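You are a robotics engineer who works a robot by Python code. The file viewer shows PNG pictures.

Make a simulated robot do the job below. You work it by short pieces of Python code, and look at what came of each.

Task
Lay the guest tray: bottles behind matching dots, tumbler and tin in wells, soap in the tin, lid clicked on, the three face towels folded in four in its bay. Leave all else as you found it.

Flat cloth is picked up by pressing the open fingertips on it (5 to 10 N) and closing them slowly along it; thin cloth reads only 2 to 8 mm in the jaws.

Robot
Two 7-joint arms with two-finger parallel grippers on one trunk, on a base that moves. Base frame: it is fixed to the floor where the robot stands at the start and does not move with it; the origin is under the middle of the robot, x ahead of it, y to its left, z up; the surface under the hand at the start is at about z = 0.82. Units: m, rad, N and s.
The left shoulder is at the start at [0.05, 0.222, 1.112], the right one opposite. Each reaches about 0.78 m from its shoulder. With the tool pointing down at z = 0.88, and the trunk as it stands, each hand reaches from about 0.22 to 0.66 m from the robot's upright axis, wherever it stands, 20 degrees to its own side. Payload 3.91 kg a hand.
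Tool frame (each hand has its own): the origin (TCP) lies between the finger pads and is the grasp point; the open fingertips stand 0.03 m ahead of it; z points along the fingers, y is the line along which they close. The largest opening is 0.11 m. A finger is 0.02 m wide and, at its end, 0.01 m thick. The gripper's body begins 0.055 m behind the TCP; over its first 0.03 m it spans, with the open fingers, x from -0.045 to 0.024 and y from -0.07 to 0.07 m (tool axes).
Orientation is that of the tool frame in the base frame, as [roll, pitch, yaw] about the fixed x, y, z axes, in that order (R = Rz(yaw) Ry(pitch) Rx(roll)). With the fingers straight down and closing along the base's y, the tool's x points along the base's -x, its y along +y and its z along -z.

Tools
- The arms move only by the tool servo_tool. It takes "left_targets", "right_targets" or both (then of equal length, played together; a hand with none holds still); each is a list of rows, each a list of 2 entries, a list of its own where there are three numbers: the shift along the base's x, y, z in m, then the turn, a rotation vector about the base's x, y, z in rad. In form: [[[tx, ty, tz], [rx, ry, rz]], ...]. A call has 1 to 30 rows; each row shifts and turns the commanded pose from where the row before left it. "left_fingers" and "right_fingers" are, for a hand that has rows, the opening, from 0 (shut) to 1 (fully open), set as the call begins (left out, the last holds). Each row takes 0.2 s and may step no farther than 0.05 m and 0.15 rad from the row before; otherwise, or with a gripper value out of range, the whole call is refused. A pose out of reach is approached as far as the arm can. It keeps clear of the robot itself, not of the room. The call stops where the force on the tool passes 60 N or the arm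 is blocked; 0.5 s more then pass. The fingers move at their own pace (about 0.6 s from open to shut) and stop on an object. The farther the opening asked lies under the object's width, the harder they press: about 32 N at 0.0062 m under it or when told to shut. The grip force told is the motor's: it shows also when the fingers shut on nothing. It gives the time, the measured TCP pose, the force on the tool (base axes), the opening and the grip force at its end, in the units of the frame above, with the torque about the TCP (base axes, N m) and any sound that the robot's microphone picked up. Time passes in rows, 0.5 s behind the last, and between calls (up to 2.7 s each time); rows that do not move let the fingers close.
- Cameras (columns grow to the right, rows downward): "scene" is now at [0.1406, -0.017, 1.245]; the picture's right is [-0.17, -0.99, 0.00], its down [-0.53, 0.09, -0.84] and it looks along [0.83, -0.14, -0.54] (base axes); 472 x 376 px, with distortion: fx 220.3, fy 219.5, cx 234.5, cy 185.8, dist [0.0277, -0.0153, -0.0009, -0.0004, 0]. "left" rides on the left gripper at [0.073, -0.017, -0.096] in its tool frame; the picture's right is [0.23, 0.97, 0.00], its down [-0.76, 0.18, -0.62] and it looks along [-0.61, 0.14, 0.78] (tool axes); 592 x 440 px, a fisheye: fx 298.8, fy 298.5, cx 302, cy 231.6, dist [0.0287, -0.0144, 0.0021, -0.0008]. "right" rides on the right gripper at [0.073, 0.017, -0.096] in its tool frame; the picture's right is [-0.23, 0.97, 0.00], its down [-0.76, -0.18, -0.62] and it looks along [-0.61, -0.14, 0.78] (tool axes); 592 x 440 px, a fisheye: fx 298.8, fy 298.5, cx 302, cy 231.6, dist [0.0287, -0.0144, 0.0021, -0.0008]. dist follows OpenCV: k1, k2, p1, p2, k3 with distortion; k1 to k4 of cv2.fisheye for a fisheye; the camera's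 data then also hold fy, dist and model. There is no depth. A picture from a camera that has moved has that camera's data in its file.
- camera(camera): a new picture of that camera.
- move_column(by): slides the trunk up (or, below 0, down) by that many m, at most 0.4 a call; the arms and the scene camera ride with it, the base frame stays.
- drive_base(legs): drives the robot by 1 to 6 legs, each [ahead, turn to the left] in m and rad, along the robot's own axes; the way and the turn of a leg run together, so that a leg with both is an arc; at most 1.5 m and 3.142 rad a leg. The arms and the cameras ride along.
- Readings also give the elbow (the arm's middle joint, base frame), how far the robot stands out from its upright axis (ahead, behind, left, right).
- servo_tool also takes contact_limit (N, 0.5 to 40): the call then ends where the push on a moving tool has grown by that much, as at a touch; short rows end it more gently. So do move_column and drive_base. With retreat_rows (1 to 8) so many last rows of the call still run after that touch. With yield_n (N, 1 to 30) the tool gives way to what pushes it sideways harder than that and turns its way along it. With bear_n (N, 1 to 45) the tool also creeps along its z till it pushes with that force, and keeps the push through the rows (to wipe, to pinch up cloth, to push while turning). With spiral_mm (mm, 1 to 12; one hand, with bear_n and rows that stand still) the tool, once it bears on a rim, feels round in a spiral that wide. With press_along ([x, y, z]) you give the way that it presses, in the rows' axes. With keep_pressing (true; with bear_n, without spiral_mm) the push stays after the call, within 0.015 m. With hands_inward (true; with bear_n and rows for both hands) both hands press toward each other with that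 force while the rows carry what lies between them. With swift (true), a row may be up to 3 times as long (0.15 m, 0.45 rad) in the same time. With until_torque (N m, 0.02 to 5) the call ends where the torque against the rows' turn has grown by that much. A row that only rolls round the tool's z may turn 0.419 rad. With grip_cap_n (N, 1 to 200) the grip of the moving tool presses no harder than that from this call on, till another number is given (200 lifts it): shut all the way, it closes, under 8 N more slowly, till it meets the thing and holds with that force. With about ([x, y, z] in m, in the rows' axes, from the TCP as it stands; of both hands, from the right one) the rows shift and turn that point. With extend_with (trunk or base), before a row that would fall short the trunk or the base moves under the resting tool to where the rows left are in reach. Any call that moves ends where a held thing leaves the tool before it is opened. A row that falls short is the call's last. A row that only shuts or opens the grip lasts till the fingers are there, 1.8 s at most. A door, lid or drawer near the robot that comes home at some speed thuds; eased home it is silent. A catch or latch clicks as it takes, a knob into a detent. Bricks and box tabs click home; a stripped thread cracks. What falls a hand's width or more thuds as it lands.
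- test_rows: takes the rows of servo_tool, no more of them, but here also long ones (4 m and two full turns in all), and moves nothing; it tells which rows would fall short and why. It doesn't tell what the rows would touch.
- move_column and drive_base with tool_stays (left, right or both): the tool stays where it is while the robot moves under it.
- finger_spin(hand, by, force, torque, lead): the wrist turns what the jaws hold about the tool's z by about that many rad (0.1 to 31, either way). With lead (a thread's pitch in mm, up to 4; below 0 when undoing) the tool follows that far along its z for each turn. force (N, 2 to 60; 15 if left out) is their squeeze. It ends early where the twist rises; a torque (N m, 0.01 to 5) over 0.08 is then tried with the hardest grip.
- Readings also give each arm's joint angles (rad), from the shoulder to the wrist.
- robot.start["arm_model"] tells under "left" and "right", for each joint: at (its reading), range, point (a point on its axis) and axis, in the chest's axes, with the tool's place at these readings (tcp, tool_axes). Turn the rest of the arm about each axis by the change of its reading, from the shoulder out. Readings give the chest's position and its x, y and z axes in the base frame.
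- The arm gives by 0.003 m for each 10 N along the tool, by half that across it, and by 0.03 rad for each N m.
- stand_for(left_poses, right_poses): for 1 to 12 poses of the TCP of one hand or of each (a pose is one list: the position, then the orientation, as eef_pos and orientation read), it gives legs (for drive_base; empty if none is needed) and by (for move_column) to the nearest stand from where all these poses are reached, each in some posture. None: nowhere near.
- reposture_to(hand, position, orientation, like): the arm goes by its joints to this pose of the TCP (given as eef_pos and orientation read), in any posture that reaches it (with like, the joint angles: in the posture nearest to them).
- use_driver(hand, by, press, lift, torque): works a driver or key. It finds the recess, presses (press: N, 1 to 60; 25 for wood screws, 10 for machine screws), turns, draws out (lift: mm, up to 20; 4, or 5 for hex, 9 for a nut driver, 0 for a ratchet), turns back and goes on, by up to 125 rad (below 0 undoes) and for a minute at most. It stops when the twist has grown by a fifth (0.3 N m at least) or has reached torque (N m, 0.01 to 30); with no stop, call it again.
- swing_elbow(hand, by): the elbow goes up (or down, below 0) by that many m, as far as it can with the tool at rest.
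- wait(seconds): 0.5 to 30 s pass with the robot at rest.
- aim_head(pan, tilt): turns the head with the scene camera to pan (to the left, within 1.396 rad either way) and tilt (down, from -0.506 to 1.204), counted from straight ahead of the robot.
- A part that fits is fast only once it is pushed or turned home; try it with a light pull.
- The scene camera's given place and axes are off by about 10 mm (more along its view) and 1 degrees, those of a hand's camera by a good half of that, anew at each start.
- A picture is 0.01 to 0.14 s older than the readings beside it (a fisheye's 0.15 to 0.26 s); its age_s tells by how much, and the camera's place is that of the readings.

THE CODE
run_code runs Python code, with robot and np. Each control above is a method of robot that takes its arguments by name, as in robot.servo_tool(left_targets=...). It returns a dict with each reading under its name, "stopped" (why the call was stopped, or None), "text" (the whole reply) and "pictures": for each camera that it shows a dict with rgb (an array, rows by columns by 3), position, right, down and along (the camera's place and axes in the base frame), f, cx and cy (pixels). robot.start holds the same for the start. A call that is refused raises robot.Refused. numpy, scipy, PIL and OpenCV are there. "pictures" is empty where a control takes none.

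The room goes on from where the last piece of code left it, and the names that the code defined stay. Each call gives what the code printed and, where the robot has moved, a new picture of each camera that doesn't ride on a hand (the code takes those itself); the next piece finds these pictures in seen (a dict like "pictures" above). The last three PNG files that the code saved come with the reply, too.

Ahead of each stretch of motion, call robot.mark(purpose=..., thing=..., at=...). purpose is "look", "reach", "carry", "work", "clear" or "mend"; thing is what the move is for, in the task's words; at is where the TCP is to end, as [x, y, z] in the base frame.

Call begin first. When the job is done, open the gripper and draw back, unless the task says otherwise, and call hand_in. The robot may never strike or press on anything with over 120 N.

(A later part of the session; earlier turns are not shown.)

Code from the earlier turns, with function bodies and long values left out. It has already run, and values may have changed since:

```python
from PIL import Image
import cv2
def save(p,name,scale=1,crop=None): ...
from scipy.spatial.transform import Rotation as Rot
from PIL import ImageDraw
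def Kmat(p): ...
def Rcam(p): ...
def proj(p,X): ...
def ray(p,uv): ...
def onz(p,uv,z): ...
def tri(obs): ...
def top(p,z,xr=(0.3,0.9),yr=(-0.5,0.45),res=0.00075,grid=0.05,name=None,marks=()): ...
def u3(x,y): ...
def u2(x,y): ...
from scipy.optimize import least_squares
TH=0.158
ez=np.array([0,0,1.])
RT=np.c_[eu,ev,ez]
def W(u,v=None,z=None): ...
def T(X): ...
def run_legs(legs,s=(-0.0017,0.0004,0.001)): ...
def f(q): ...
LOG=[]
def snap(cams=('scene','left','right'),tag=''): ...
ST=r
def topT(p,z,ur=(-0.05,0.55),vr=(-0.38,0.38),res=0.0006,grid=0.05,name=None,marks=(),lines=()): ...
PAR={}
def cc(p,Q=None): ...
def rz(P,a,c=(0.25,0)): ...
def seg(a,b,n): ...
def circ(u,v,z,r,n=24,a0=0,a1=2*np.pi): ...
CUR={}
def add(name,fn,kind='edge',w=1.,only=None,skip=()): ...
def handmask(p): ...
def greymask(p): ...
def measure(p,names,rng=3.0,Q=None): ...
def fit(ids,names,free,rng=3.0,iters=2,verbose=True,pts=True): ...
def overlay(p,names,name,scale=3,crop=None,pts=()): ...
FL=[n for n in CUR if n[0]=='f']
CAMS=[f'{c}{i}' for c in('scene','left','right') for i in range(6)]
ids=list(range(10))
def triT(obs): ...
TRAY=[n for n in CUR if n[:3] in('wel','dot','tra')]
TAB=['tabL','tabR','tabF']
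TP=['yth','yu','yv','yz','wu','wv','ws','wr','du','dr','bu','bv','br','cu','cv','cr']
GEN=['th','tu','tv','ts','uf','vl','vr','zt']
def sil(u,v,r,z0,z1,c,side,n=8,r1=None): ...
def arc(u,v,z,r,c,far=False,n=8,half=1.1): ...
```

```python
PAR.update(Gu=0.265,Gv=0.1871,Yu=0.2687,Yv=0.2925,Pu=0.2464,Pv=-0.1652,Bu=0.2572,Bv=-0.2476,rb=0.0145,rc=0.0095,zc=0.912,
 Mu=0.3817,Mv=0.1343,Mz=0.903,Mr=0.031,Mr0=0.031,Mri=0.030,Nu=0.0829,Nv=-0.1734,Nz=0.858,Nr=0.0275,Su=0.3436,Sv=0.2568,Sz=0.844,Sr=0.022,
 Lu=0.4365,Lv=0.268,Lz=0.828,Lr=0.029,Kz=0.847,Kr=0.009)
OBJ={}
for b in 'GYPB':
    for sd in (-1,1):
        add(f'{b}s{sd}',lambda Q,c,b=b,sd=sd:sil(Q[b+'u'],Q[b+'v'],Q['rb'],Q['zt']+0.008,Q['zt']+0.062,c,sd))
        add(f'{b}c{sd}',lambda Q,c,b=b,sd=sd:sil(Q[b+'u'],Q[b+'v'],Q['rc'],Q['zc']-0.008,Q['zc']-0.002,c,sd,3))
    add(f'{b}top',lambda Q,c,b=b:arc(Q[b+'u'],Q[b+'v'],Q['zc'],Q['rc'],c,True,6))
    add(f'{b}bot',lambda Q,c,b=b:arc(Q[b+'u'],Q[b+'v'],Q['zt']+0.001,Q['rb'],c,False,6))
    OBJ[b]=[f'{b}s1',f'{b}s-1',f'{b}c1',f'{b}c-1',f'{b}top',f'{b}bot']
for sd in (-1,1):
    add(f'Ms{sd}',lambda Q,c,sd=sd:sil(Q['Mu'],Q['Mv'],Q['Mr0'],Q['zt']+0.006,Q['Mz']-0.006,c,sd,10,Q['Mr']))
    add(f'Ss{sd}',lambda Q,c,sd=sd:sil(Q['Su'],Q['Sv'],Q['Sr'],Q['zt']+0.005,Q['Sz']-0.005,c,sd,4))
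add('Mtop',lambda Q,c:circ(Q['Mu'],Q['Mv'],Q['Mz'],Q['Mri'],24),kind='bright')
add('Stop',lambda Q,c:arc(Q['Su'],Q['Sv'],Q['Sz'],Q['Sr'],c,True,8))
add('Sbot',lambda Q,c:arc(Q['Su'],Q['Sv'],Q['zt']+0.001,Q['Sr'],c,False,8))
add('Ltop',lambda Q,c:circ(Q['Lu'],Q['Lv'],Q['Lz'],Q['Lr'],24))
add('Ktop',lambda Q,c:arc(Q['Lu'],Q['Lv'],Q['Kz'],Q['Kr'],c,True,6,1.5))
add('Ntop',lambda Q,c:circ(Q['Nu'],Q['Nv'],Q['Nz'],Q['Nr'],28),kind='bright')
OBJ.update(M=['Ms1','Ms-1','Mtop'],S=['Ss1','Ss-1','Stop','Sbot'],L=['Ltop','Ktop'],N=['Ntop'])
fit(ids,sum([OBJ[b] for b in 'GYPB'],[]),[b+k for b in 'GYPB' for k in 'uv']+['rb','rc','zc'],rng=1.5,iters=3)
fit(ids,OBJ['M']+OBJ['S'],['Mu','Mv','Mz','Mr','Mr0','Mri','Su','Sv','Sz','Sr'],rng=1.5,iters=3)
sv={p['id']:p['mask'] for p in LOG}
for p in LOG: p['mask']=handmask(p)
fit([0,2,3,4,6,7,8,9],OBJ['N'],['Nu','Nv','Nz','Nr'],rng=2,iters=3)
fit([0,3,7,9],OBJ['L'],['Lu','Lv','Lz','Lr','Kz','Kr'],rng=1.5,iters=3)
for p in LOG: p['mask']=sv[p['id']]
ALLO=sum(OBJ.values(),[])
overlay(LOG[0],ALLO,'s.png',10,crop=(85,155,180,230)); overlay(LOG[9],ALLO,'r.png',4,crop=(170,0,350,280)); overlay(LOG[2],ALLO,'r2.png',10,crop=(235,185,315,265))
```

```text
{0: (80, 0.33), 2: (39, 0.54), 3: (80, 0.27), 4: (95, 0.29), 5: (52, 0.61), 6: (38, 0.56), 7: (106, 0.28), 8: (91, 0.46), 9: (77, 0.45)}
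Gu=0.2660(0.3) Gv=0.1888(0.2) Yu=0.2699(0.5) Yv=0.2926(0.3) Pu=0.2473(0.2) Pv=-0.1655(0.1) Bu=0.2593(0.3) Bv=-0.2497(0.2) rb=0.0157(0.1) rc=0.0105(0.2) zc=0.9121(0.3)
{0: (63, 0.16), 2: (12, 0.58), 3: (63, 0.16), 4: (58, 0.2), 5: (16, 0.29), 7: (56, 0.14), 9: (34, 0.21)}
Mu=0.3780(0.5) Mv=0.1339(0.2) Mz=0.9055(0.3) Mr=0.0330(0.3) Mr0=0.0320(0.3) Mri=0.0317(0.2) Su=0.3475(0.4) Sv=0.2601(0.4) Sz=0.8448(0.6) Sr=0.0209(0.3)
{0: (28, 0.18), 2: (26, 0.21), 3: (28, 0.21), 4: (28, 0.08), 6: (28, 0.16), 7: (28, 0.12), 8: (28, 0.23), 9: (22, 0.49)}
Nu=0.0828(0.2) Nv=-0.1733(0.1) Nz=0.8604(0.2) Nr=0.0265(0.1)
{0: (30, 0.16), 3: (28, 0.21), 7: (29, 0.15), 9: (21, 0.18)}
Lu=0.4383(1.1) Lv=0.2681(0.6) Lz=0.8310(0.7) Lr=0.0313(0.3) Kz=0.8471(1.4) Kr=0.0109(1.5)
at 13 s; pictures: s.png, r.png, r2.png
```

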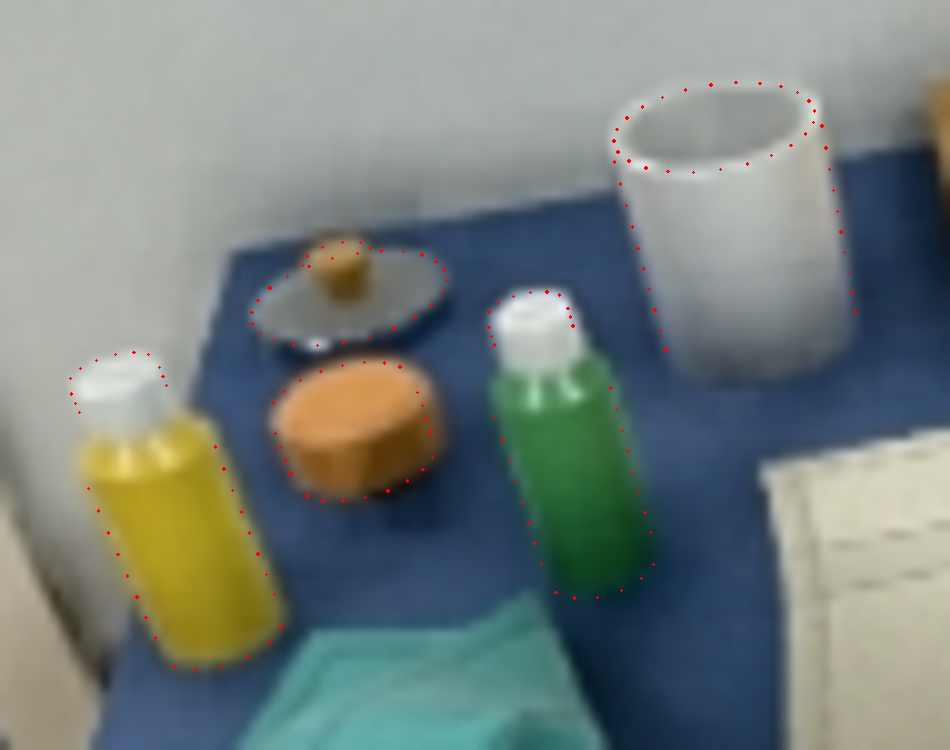

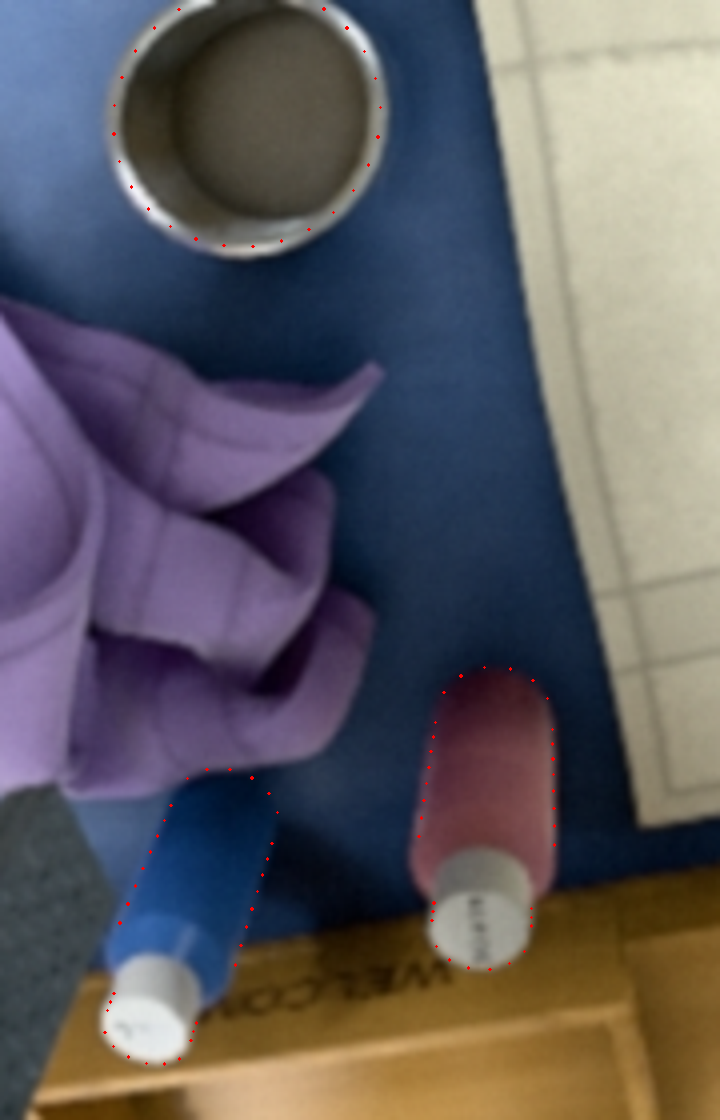

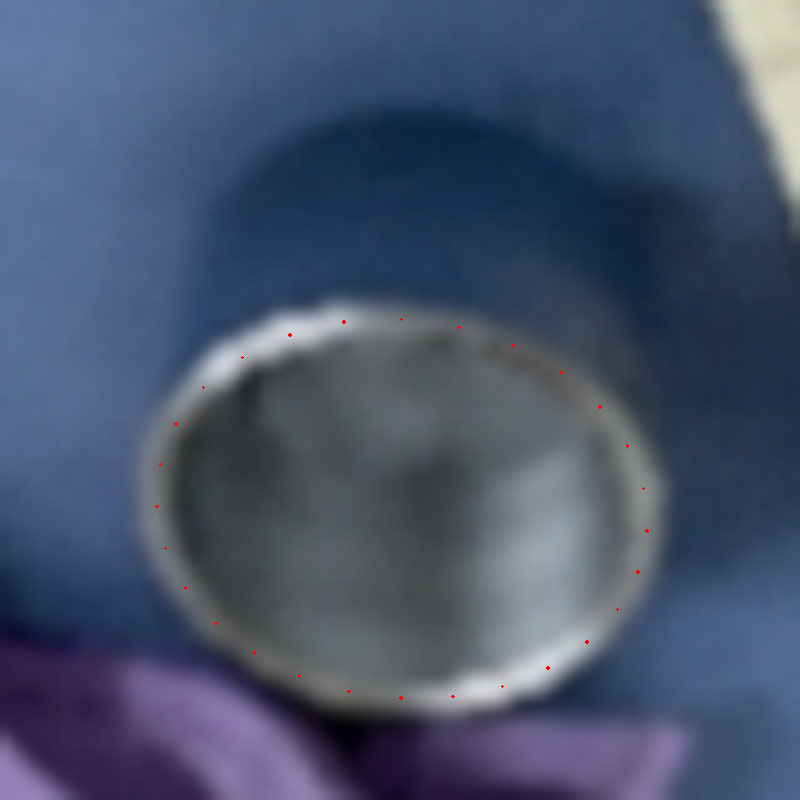

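```python
AM=robot.start['arm_model']
def FK(h,q):
    m=AM[h]; R=np.eye(3); t=np.zeros(3); pts=[]
    for a,p_,ax,qi in zip(m['at'],m['point'],m['axis'],q):
        ax=np.array(ax)/np.linalg.norm(ax); p_=np.array(p_); pts.append(R@p_+t)
        Ri=Rot.from_rotvec(ax*(qi-a)).as_matrix(); t=t+R@(p_-Ri@p_); R=R@Ri
    TA=np.array(m['tool_axes']).T
    return R@np.array(m['tcp'])+t,R@TA,np.array(pts)
R0=np.diag([1.,-1,-1])
def Rt(yaw,tilt,roll=0.):
    # tool orientation in the base frame; yaw in table axes, tilt forward, roll about the tool's z
    return Rot.from_euler('z',TH+yaw).as_matrix()@Rot.from_euler('y',-tilt).as_matrix()@R0@Rot.from_euler('z',roll).as_matrix()
def IK(h,pos,R,head,q0,chest=(0.1784,-0.0874,1.112)):
    Rc=Rot.from_euler('z',head).as_matrix(); p_=Rc.T@(pos-np.array(chest)); Rr=Rc.T@R
    rg=np.array(AM[h]['range'])
    def f(q):
        a,b,_=FK(h,q); return np.r_[(a-p_)*10,Rot.from_matrix(b@Rr.T).as_rotvec()*2,0.01*(q-q0)]
    s=least_squares(f,np.clip(q0,rg[:,0]+.03,rg[:,1]-.03),bounds=(rg[:,0]+.02,rg[:,1]-.02))
    return s.x,np.linalg.norm(s.fun[:3])/10,np.linalg.norm(s.fun[3:6])/2
d2r=np.pi/180
tests=dict(G=((0.266,0.189,0.905),35),Y=((0.27,0.293,0.905),35),P=((0.247,-0.1655,0.905),35),B=((0.259,-0.25,0.905),35),wG=((0.455,0.033,0.95),35),wP=((0.454,-0.115,0.95),35),wP2=((0.454,-0.115,0.91),35),M=((0.378,0.134,0.885),30),N=((0.083,-0.173,0.855),10),wN=((0.365,-0.09,0.86),10),S=((0.3475,0.26,0.838),15),L=((0.438,0.268,0.84),25))
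for hd in (-0.55,-0.7):
    print(hd)
    for k,(X,t) in tests.items():
        R=Rt(0,t*d2r); q,e,e2=IK('left',W(X)-0.024*R[:,2],R,TH+hd,np.array([1.7,0.9,-1.3,1.0,-1.3,1.2,0.5]))
        print(' ',k,q.round(2),round(e,4),round(e2,3))
I=overlay(LOG[7],[], 's.png',8,crop=(280,0,430,105))
I=overlay(LOG[0],[], 's2.png',6,crop=(230,50,360,220))
print('switch R',onz(cc(LOG[0]),[u3(672,275)],1.1))
for nm,uv in (('swL',u3(370,295)),('swR',u3(672,275))):
    q=cc(LOG[0]); r_=ray(q,uv)[0]@RT; o=T(q['position']); print(nm,o+r_*(0.5-o[0])/r_[0])
q=cc(LOG[7]); print('back edge',T(onz(q,[u3(430,226),u3(520,226),u3(650,226)],0.819)))
print('bay',triT([(7,u3(1073,174)),(4,u3(690,139))]),triT([(7,u3(1141,291)),(4,u3(773,230)),(3,u3(1036,150)),(9,u2(354,549))]),triT([(7,u3(878,175)),(4,u3(512,177)),(3,u3(811,86))]),triT([(7,u3(905,292)),(4,u3(577,290)),(3,u3(857,174)),(9,u2(657,501))]))
```

```text
-0.55
  G [ 1.45  1.61 -1.57  2.23 -2.23  1.26  1.3 ] 0.0 0.0
  Y [ 1.51  1.92 -1.64  2.15 -2.11  1.05  0.95] 0.0 0.0
  P [ 1.58  0.37 -1.68  1.52 -2.16  1.55  1.74] 0.0 0.0
  B [ 1.61  0.05 -1.77  1.04 -2.05  1.42  1.62] 0.0 0.0
  wG [ 1.63  0.81 -1.63  1.2  -2.04  1.22  1.02] 0.0 0.0
  wP [ 1.65  0.27 -1.75  0.61 -1.9   1.17  0.99] 0.0 0.0
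  wP2 [ 1.58  0.27 -1.76  0.61 -1.93  1.11  1.03] 0.0 0.0
  M [ 1.46  1.22 -1.56  1.66 -2.08  1.21  1.1 ] 0.0 0.0
  N [ 1.55  0.29 -1.7   1.69 -1.76  1.5   1.97] 0.0 0.0
  wN [ 1.54  0.4  -1.68  0.79 -1.65  1.36  0.97] 0.0 0.0
  S [ 1.41  1.44 -1.6   1.53 -1.75  1.17  0.7 ] 0.0 0.0
  L [ 1.4   1.27 -1.61  1.19 -1.78  0.98  0.56] 0.0 0.0
-0.7
  G [ 1.5   1.9  -1.65  2.32 -2.23  1.22  1.27] 0.0 0.0
  Y [ 1.56  2.2  -1.69  2.2  -2.09  1.03  0.86] 0.0 0.0
  P [ 1.55  0.6  -1.65  1.69 -2.19  1.63  1.8 ] 0.0 0.0
  B [ 1.6   0.31 -1.73  1.27 -2.11  1.51  1.72] 0.0 0.0
  wG [ 1.6   1.09 -1.56  1.38 -2.09  1.28  1.06] 0.0 0.0
  wP [ 1.65  0.61 -1.7   0.96 -2.02  1.26  1.14] 0.0 0.0
  wP2 [ 1.58  0.61 -1.7   0.96 -2.05  1.19  1.18] 0.0 0.0
  M [ 1.43  1.48 -1.56  1.78 -2.08  1.19  1.12] 0.0 0.0
  N [ 1.53  0.5  -1.68  1.85 -1.79  1.54  2.07] 0.0 0.0
  wN [ 1.54  0.71 -1.67  1.08 -1.69  1.37  1.09] 0.0 0.0
  S [ 1.38  1.69 -1.62  1.62 -1.73  1.12  0.68] 0.0 0.0
  L [ 1.37  1.53 -1.63  1.31 -1.75  0.94  0.57] 0.0 0.0
switch R [[ 1.0198 -0.1356  1.1   ]]
swL [0.5    0.1899 1.1024]
swR [ 0.5    -0.1438  1.103 ]
back edge [[0.5069 0.31   0.819 ]
 [0.507  0.2165 0.819 ]
 [0.5065 0.0804 0.819 ]]
bay (array([ 0.5049, -0.3405,  0.8678]), [[-0.1, 0.2], [-0.0, -0.2]]) (array([ 0.3098, -0.3296,  0.8734]), [[-1.0, -0.4], [-0.8, -0.2], [0.5, 0.7], [-2.2, 0.2]]) (array([ 0.5061, -0.1479,  0.8693]), [[-0.1, -0.1], [-0.1, -0.1], [0.1, 0.2]]) (array([ 0.3154, -0.1433,  0.8666]), [[0.6, 1.3], [-1.2, -1.0], [-0.3, -0.1], [-1.3, -0.2]])
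at 13 s; pictures: s.png, s2.png
```

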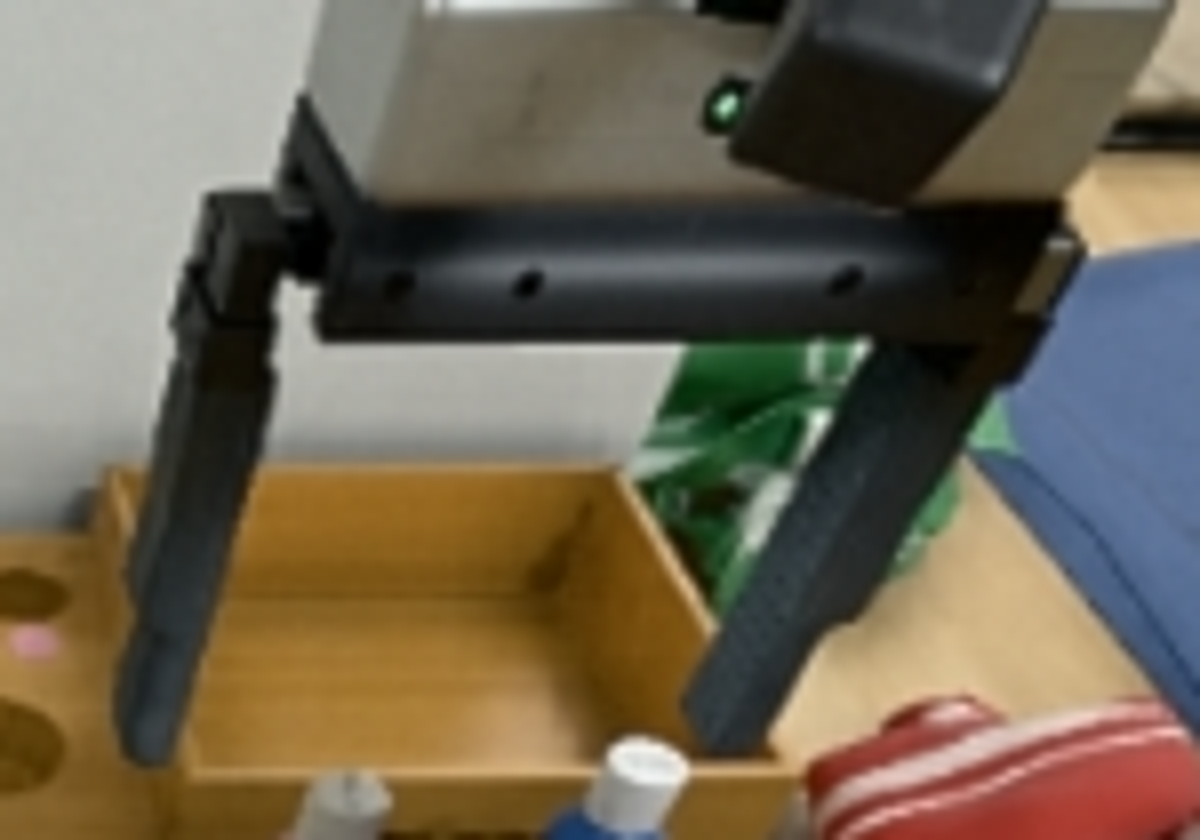

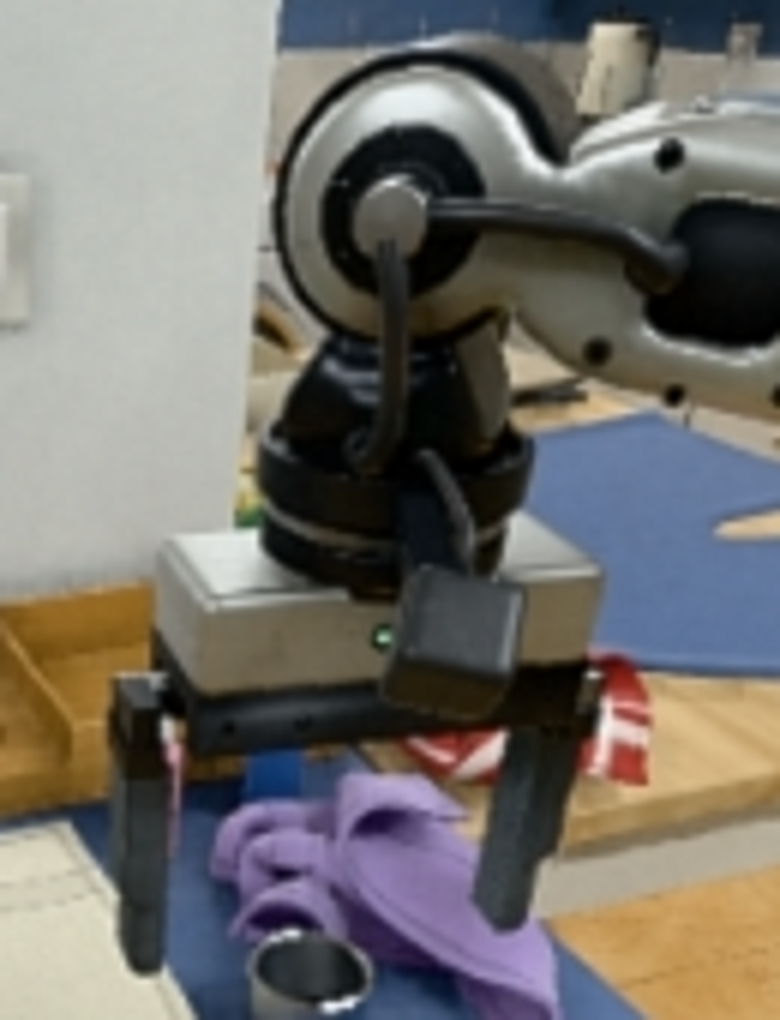

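```python
def pose(r,h): return np.array(r[h+'_eef_pos']),Rot.from_euler('xyz',r[h+'_orientation']).as_matrix()
NOM={'left':(np.array([0.073,-0.017,-0.096]),),'right':(np.array([0.073,0.017,-0.096]),)}
MOUNT={}
for h,k in (('left',1),('right',2)):
    p0,Rr=pose(robot.start,h); q=LOG[k]
    MOUNT[h]=((np.array(q['position'])-p0)@Rr, Rcam(q)@Rr); print(h,MOUNT[h])
def toolcam(h,p):
    q=dict(p); q.update(position=MOUNT[h][0],right=MOUNT[h][1][0],down=MOUNT[h][1][1],along=MOUNT[h][1][2]); q.pop('stand',None); return cc(q)
def plane_view(q,o,ea,eb,ar,br,res,grid=0.005):
    a=np.arange(ar[0],ar[1],res); b=np.arange(br[0],br[1],res)
    B_,A_=np.meshgrid(b,a,indexing='ij'); X=np.array(o)+A_.ravel()[:,None]*np.array(ea)+B_.ravel()[:,None]*np.array(eb)
    uv=proj(q,X).reshape(len(b),len(a),2).astype(np.float32)
    im=cv2.remap(q['rgb'],uv[...,0],uv[...,1],cv2.INTER_CUBIC); im=(255*(im/255.)**0.6).astype(np.uint8)
    I=Image.fromarray(im); D=ImageDraw.Draw(I,'RGBA')
    for x in np.arange(np.ceil(ar[0]/grid)*grid,ar[1],grid):
        c=(x-ar[0])/res; D.line([(c,0),(c,I.height)],fill=(255,255,255,60)); D.text((c+2,2),'%.0f'%(x*1000),fill=(255,0,0,255))
    for y in np.arange(np.ceil(br[0]/grid)*grid,br[1],grid):
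        r=(y-br[0])/res; D.line([(0,r),(I.width,r)],fill=(255,255,255,60)); D.text((2,r+2),'%.0f'%(y*1000),fill=(255,0,0,255))
    return I
def hcat(Is,name):
    I=Image.new('RGB',(sum(i.width for i in Is),max(i.height for i in Is))); x=0
    for i in Is: I.paste(i,(x,0)); x+=i.width
    I.save(name)
hcat([plane_view(toolcam(h,LOG[k]),(0,y,0),(1,0,0),(0,0,1),(-0.025,0.03),(-0.04,0.05),0.00015) for h,k in (('left',8),('right',6)) for y in (-0.055,0.055)],'f.png')
```

```text
left (array([ 0.072 , -0.0173, -0.0957]), array([[ 0.2257,  0.9742, -0.0005],
       [-0.7627,  0.1763, -0.6223],
       [-0.6062,  0.1408,  0.7828]]))
right (array([ 0.0718,  0.0171, -0.0957]), array([[-0.2296,  0.9733,  0.    ],
       [-0.7612, -0.1795, -0.6232],
       [-0.6066, -0.1431,  0.782 ]]))
at 13 s; pictures: f.png
```

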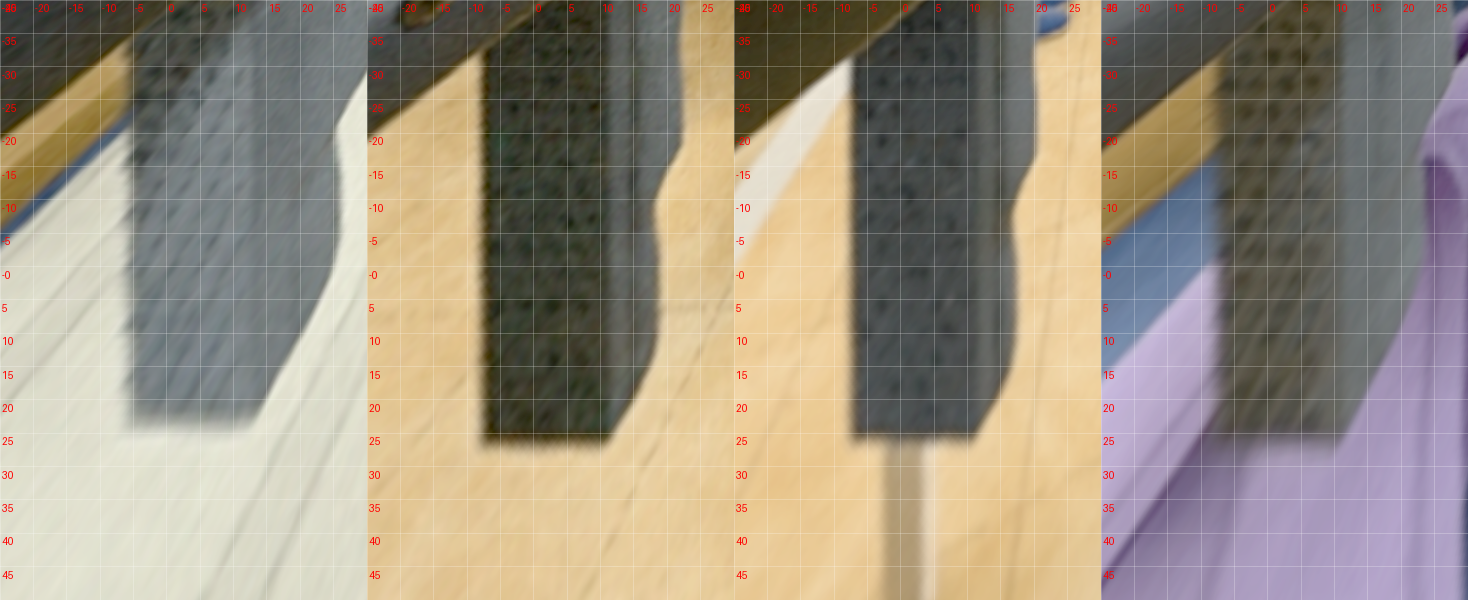

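```python
from scipy.spatial.transform import Slerp
def cur(h): return pose(ST,h)
def dense(p0,R0_,wps,blend=0.03):
    # polyline through the waypoints with rounded corners; returns N x 3 positions and rotations over a common parameter
    P_=[np.array(p0,float)]+[np.array(w[0],float) for w in wps]; Rs=Rot.from_matrix([R0_]+[w[1] for w in wps]); n=len(wps)
    t=np.linspace(0,n,n*100+1); X=np.stack([np.interp(t,np.arange(n+1),np.array(P_)[:,k]) for k in range(3)],1)
    for i in range(1,n):
        b=wps[i-1][2] if len(wps[i-1])>2 else blend
        la,lb=np.linalg.norm(P_[i]-P_[i-1]),np.linalg.norm(P_[i+1]-P_[i])
        if b<=0 or la<1e-4 or lb<1e-4: continue
        fa,fb=min(b/la,0.5),min(b/lb,0.5); A_=P_[i]+(P_[i-1]-P_[i])*fa; B_=P_[i]+(P_[i+1]-P_[i])*fb
        m=(t>=i-fa)&(t<=i+fb); s=np.where(t[m]<i,0.5*(t[m]-i+fa)/fa,0.5+0.5*(t[m]-i)/fb)[:,None]
        X[m]=(1-s)**2*A_+2*s*(1-s)*P_[i]+s**2*B_
    return t,X,Slerp(np.arange(n+1),Rs)
def plan(paths,v=0.04,w=0.14,blend=0.03,ease=(1.0,1.5),start=None):
    D={h:dense(*((start or {}).get(h) or cur(h)),wps,blend) for h,wps in paths.items()}
    t=list(D.values())[0][0]; c=np.zeros(len(t)-1)
    for h,(t_,X,sl) in D.items():
        assert len(t_)==len(t),'same number of waypoints for both hands'
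        Rr=sl(t); c=np.maximum(c,np.maximum(np.linalg.norm(np.diff(X,axis=0),axis=1)/v,(Rr[1:]*Rr[:-1].inv()).magnitude()/w))
    S_=np.r_[0,np.cumsum(c+1e-9)]; a,b=ease
    n=max(int(np.ceil(S_[-1]+(a+b)/2)),2)
    tt=np.linspace(0,n,n*20+1); vel=np.minimum(1,np.minimum(tt/max(a,1e-6)+1e-6,(n-tt)/max(b,1e-6)+1e-6)); s=np.r_[0,np.cumsum((vel[1:]+vel[:-1])/2)]; s=s/s[-1]*S_[-1]
    ti=np.interp(s[::20],S_,t); out={}
    for h,(t_,X,sl) in D.items():
        Xi=np.stack([np.interp(ti,t,X[:,k]) for k in range(3)],1); Ri=sl(np.clip(ti,0,t[-1]))
        out[h]=[[[float(x) for x in d],[float(x) for x in r_]] for d,r_ in zip(np.diff(Xi,axis=0),(Ri[1:]*Ri[:-1].inv()).as_rotvec())]
    return out
def brief(r,hs=('left','right')):
    for h in hs:
        p_,R_=pose(r,h)
        print(h,'T',T(p_).round(4),'z',(R_[:,2]@RT).round(3),'y',(R_[:,1]@RT).round(3),'F',(np.array(r[h+'_contact_force'])@RT).round(1),'tq',(np.array(r[h+'_ft_torque'])@RT).round(2),'open',r[h+'_opening'],r[h+'_finger_force'],'q',np.round(r[h+'_joint angles'],2))
    ex=[l for l in r['text'].split('\n') if not l.startswith(('left_','right_','time_s','trunk travel','robot x','stands out','chest','head pan','stops so'))]
    print('t',r['time_s'],'chest z',r['chest position'][2],'|',' | '.join(ex))
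def servo(rows,fingers=None,quiet=False,**kw):
    global ST
    n=len(list(rows.values())[0]); i=0
    while i<n:
        m=n-i if n-i<=30 else int(np.ceil((n-i)/np.ceil((n-i)/30)))
        a={h+'_targets':r_[i:i+m] for h,r_ in rows.items()}
        for h,f_ in (fingers or {}).items(): a[h+'_fingers']=float(np.clip(f_/0.11,0,1))
        r=robot.servo_tool(**a,**kw); ST=r; i+=m
        if r['stopped']: break
    if not quiet: brief(r,list(rows))
    return r
def test(rows):
    n=len(list(rows.values())[0]); k=int(np.ceil(n/30)); a={}
    for h,r_ in rows.items():
        o=[]
        for i in range(0,n,k):
            g=r_[i:i+k]; Rr=Rot.identity()
            for x in g: Rr=Rot.from_rotvec(x[1])*Rr
            o.append([np.sum([x[0] for x in g],0).tolist(),Rr.as_rotvec().tolist()])
        a[h+'_targets']=o
    t=robot.test_rows(**a); print('test',n,'rows:',t['text']); return t
def go(paths,fingers=None,v=0.04,w=0.14,blend=0.03,ease=(1.0,1.5),hold=0,quiet=False,**kw):
    rows=plan(paths,v,w,blend,ease)
    for h in rows: rows[h]+=[[[0,0,0],[0,0,0]]]*hold
    return servo(rows,fingers,quiet,**kw)
def mark(purpose,thing,at): robot.mark(purpose=purpose,thing=thing,at=[round(float(x),4) for x in at])
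def snap(cams=('scene','left','right'),tag=''):
    out={}
    for c in cams:
        r=robot.camera(camera=c); p=dict(r['pictures'][c]); p.update(cam=c,tag=tag,id=len(LOG),stand='',st={k:v for k,v in ST.items() if k not in('pictures','text')})
        LOG.append(p); out[c]=p
    print('pics',{c:p['id'] for c,p in out.items()})
    return out
R35=Rt(0,35*d2r); zc35=R35[:,2]
GP=lambda u,v,z,R_,k=0.020: W(u,v,z)-k*R_[:,2]   # TCP for a point held k ahead of the TCP
pre=GP(PAR['Gu'],PAR['Gv'],0.906,R35)-0.055*zc35
mark('reach','green bottle',pre)
r=robot.drive_base(legs=[[0.0,-0.58]]); ST=r; print(r['robot x, y, heading'],r['stopped'])
r=robot.aim_head(pan=0.58,tilt=0.9); ST=r; brief(r)
p0,Rc=cur('left'); y0=np.arctan2((Rc[:,0]@RT)[1],(Rc[:,0]@RT)[0]); y0=y0-2*np.pi if y0>0 else y0; print(y0)
wps=[(p0+(pre-p0)*s+ez*0.03*np.sin(np.pi*s),Rt(y0*(1-s),35*d2r*s**2)) for s in np.linspace(0,1,9)[1:]]
rows=plan({'left':wps},w=0.147); test(rows)
A=snap(tag='turned'); save(A['scene'],'s.png',3)
```

```text
[0.1811, -0.0847, -0.411] None
left T [ 0.0335 -0.0062  1.0771] z [ 0.001 -0.002 -1.   ] y [ 0.541  0.841 -0.002] F [ 0.  -0.6  0.1] tq [-0.12 -0.05  0.17] open 0.11 0.0 q [ 2.02  0.83 -1.46  2.18 -1.07  1.74 -1.73]
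right T [-0.0031 -0.369   1.0114] z [-0. -0. -1.] y [ 0.545  0.838 -0.   ] F [ 0.8 -1.4 -1.7] tq [0.36 0.27 0.13] open 0.11 0.1 q [ 1.76  0.67 -1.55  1.61 -1.41  1.7  -2.19]
t 16.4 chest z 1.112 | 
-3.713185307179586
test 27 rows: every row is in reach
pics {'scene': 10, 'left': 11, 'right': 12}
at 16 s; pictures: scene, s.png
```

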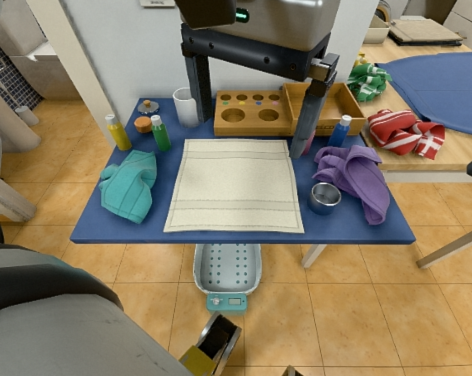

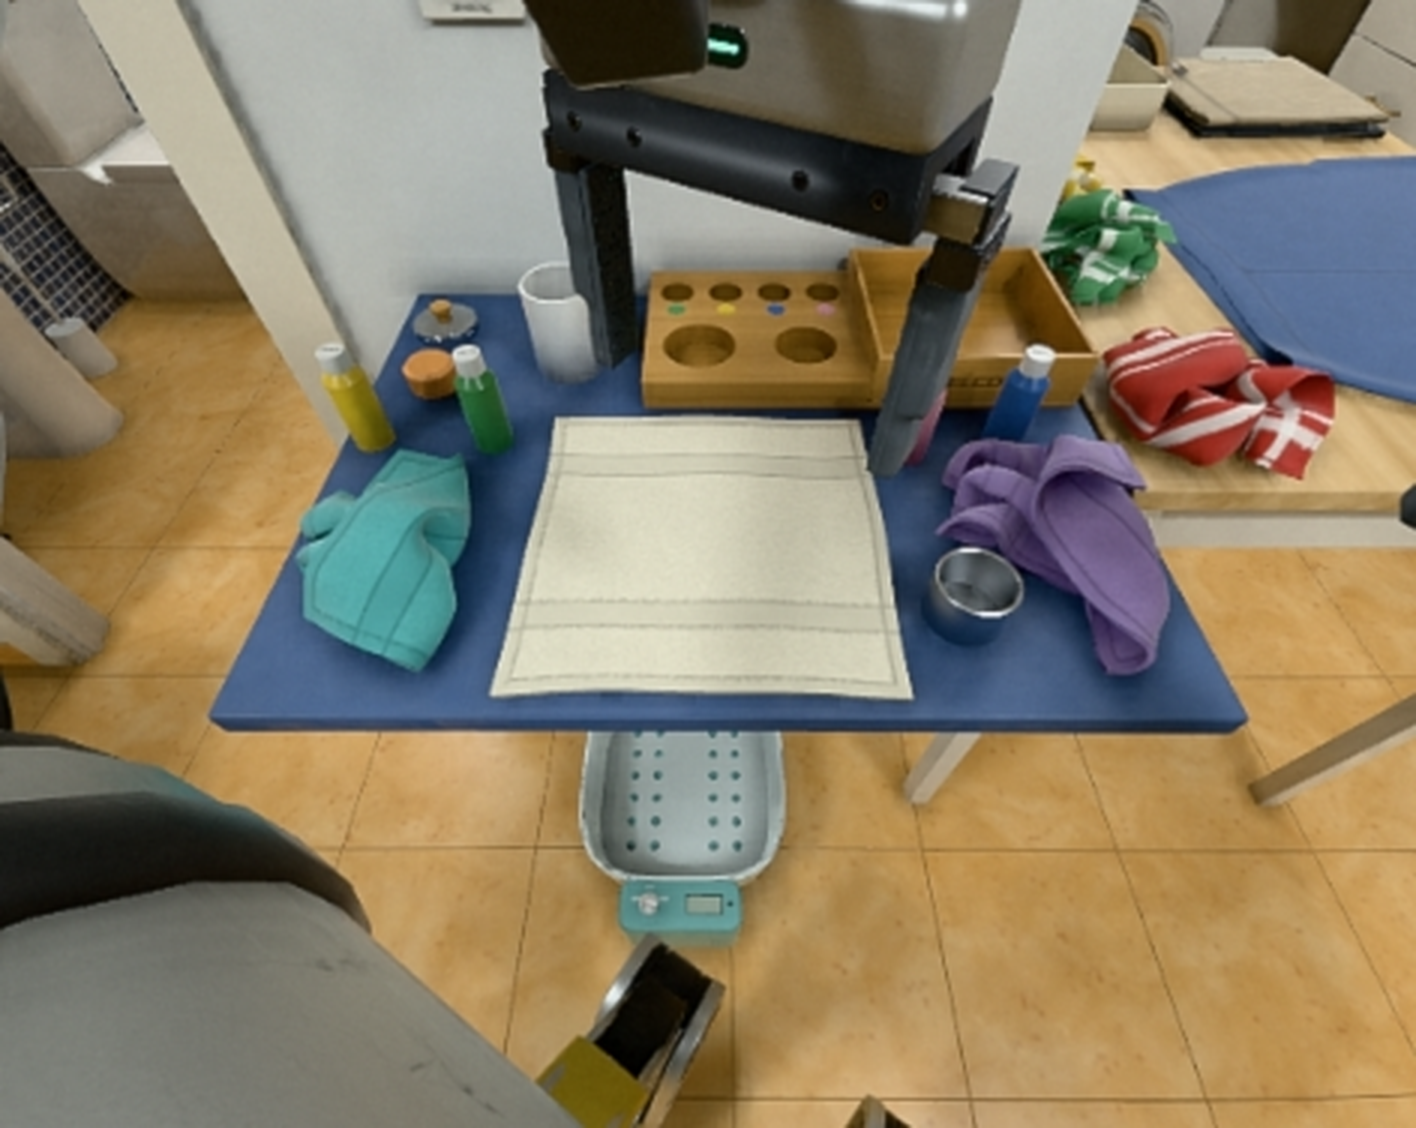

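```python
r=servo(rows,{'left':0.05})
A=snap(('scene','left'),tag='preG')
overlay(A['left'],ALLO+TRAY+TAB,'l.png',2); overlay(A['scene'],[],'s.png',3)
```

```text
left T [0.223  0.1885 0.9671] z [ 0.574  0.    -0.819] y [ 0.001 -1.     0.   ] F [-0.8  0.4 -0.5] tq [-0.17 -0.12  0.18] open 0.0499 0.1 q [ 1.86  1.72 -1.78  2.37 -2.13  1.44  1.24]
t 22.4 chest z 1.1107 | left joints allow a turn about the tool's z of: [4.189, -1.745]
pics {'scene': 13, 'left': 14}
at 22 s; pictures: scene, l.png, s.png
```

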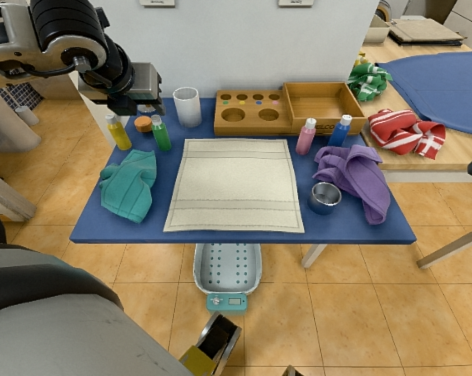

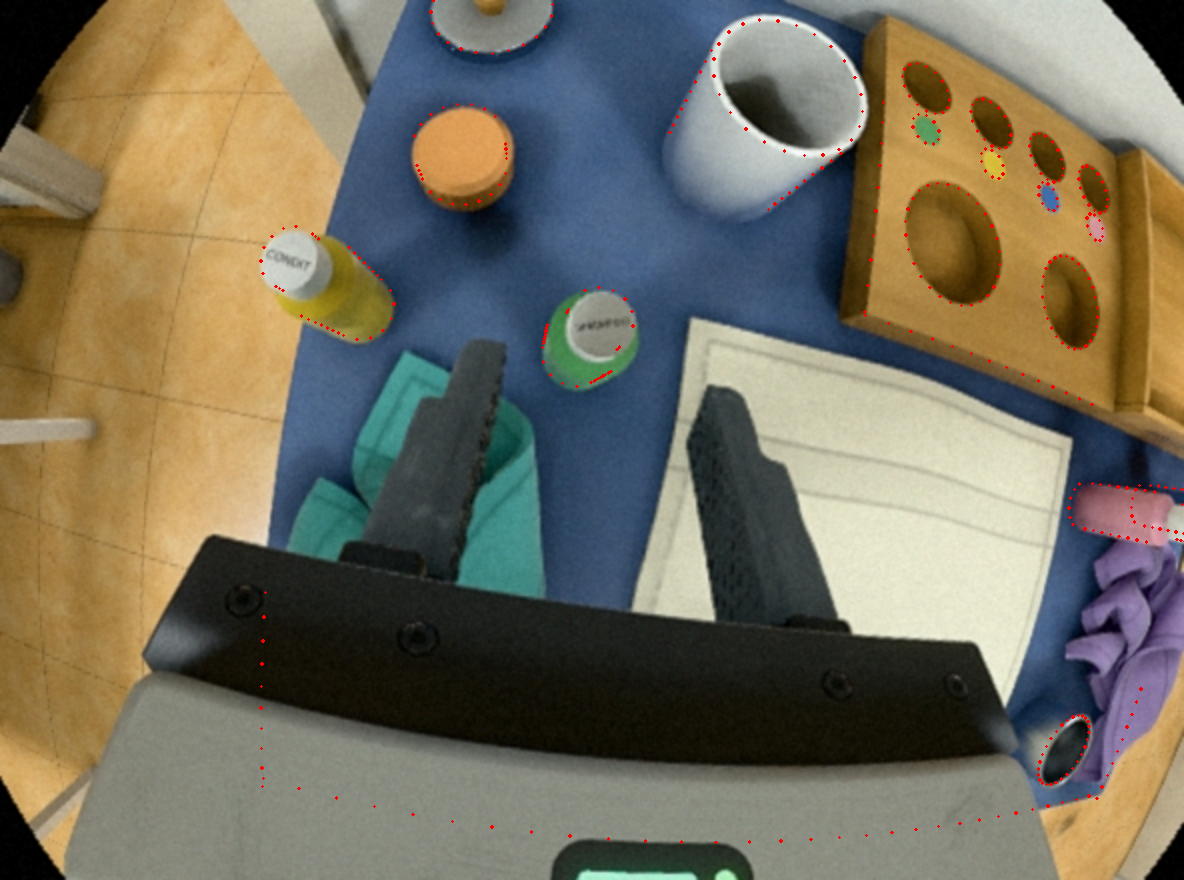

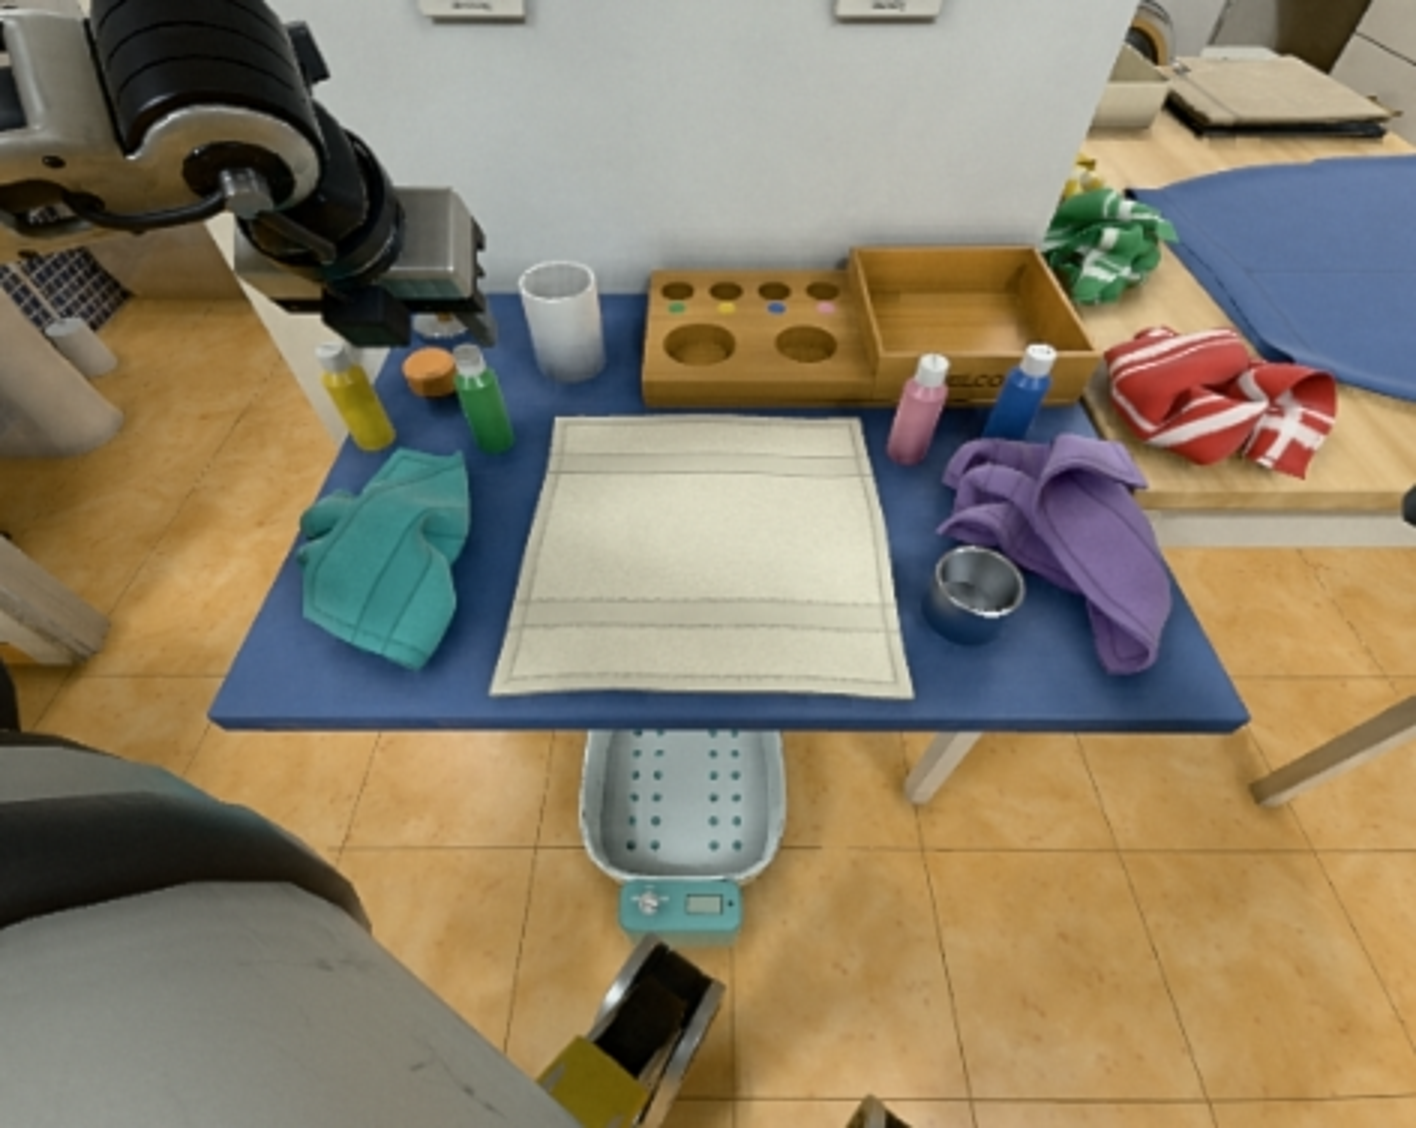

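```python
for k in (11,14):
    p=LOG[k]; p0,Rr=pose(p['st'],'left'); print((np.array(p['position'])-p0)@Rr,(Rcam(p)@Rr).round(4).tolist())
_cc=cc
def cc(p,Q=None):
    global LASTP; LASTP=p; return _cc(p,Q)
def toolpose(p):
    h=p['cam']; Rr=Rcam(p).T@MOUNT[h][1]; return np.array(p['position'])-Rr@MOUNT[h][0],Rr
def fromtool(X):
    p0,Rr=toolpose(LASTP); return T(p0+np.array(X)@Rr.T)
def opn(): return LASTP['st'][LASTP['cam']+'_opening'] if 'st' in LASTP else 0.11
ids=list(range(15))
BOT=sum([OBJ[b] for b in 'GYPB'],[]); BP=[b+k for b in 'GYPB' for k in 'uv']+['rb','rc','zc']
fit(ids,FL+TRAY+TAB,CAMS+GEN+TP,rng=2,iters=2)
fit(ids,BOT,BP,rng=2,iters=2)
fit([10,13,14],BOT,BP,rng=2,iters=2)
hcat([plane_view(toolcam('left',LOG[k]),(0,y,0),(1,0,0),(0,0,1),(-0.025,0.03),(-0.04,0.05),0.00015) for k,y in ((11,-0.055),(11,0.055),(14,0.025))],'f.png')
overlay(LOG[14],ALLO+TRAY+TAB,'l.png',4,crop=(110,0,460,230))
```

```text
[ 0.0719 -0.017  -0.0956] [[0.2249, 0.9744, -0.0002], [-0.7627, 0.1759, -0.6224], [-0.6064, 0.1401, 0.7827]]
[ 0.073  -0.0166 -0.0954] [[0.2259, 0.9742, -0.0008], [-0.7616, 0.176, -0.6236], [-0.6074, 0.1415, 0.7817]]
{0: (327, 0.13), 1: (251, 0.14), 2: (166, 0.14), 3: (475, 0.14), 4: (324, 0.14), 5: (160, 0.15), 6: (190, 0.14), 7: (407, 0.1), 8: (171, 0.15), 9: (58, 0.19), 10: (347, 0.12), 11: (165, 0.14), 12: (121, 0.15), 13: (352, 0.12), 14: (212, 0.15)}
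scene0=0.0004(0.3) scene1=-0.0116(0.3) scene2=0.0088(0.4) scene3=-0.0044(0.4) scene4=0.0076(0.4) scene5=0.0111(0.4) left0=0.0010(0.2) left1=-0.0016(0.3) left2=-0.0099(0.5) left3=0.0005(0.5) left4=-0.0001(0.4) left5=0.0028(0.4) right0=0.0031(0.4) right1=0.0012(0.3) right2=0.0012(0.5) right3=-0.0045(0.6) right4=-0.0021(0.6) right5=-0.0044(0.5) th=-0.0124(0.4) tu=0.1401(0.3) tv=-0.0363(0.3) ts=0.3333(0.1) uf=0.0063(0.2) vl=0.3205(0.3) vr=-0.3385(0.4) zt=0.8193(0.6) yth=-0.0123(1.8) yu=0.3084(0.3) yv=0.0607(0.2) yz=0.8519(0.6) wu=0.4547(0.4) wv=0.0326(0.3) ws=0.0491(0.1) wr=0.0167(0.1) du=0.4244(0.5) dr=0.0087(0.2) bu=0.3646(0.4) bv=0.0094(0.3) br=0.0337(0.1) cu=0.3646(0.4) cv=-0.0897(0.3) cr=0.0287(0.1)
{0: (80, 0.33), 2: (39, 0.42), 3: (81, 0.25), 4: (95, 0.32), 5: (52, 0.42), 6: (36, 0.54), 7: (104, 0.33), 8: (93, 0.49), 9: (82, 0.56), 10: (95, 0.31), 11: (93, 0.46), 12: (49, 0.62), 13: (120, 0.33), 14: (75, 0.56)}
Gu=0.2649(0.3) Gv=0.1886(0.1) Yu=0.2677(0.2) Yv=0.2915(0.2) Pu=0.2470(0.2) Pv=-0.1654(0.1) Bu=0.2584(0.3) Bv=-0.2487(0.2) rb=0.0157(0.1) rc=0.0104(0.1) zc=0.9135(0.2)
{10: (94, 0.32), 13: (121, 0.26), 14: (89, 0.24)}
Gu=0.2637(0.2) Gv=0.1883(0.1) Yu=0.2674(0.2) Yv=0.2913(0.3) Pu=0.2459(0.3) Pv=-0.1647(0.3) Bu=0.2575(0.7) Bv=-0.2477(0.5) rb=0.0160(0.1) rc=0.0106(0.1) zc=0.9141(0.4)
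at 22 s; pictures: f.png, l.png
```

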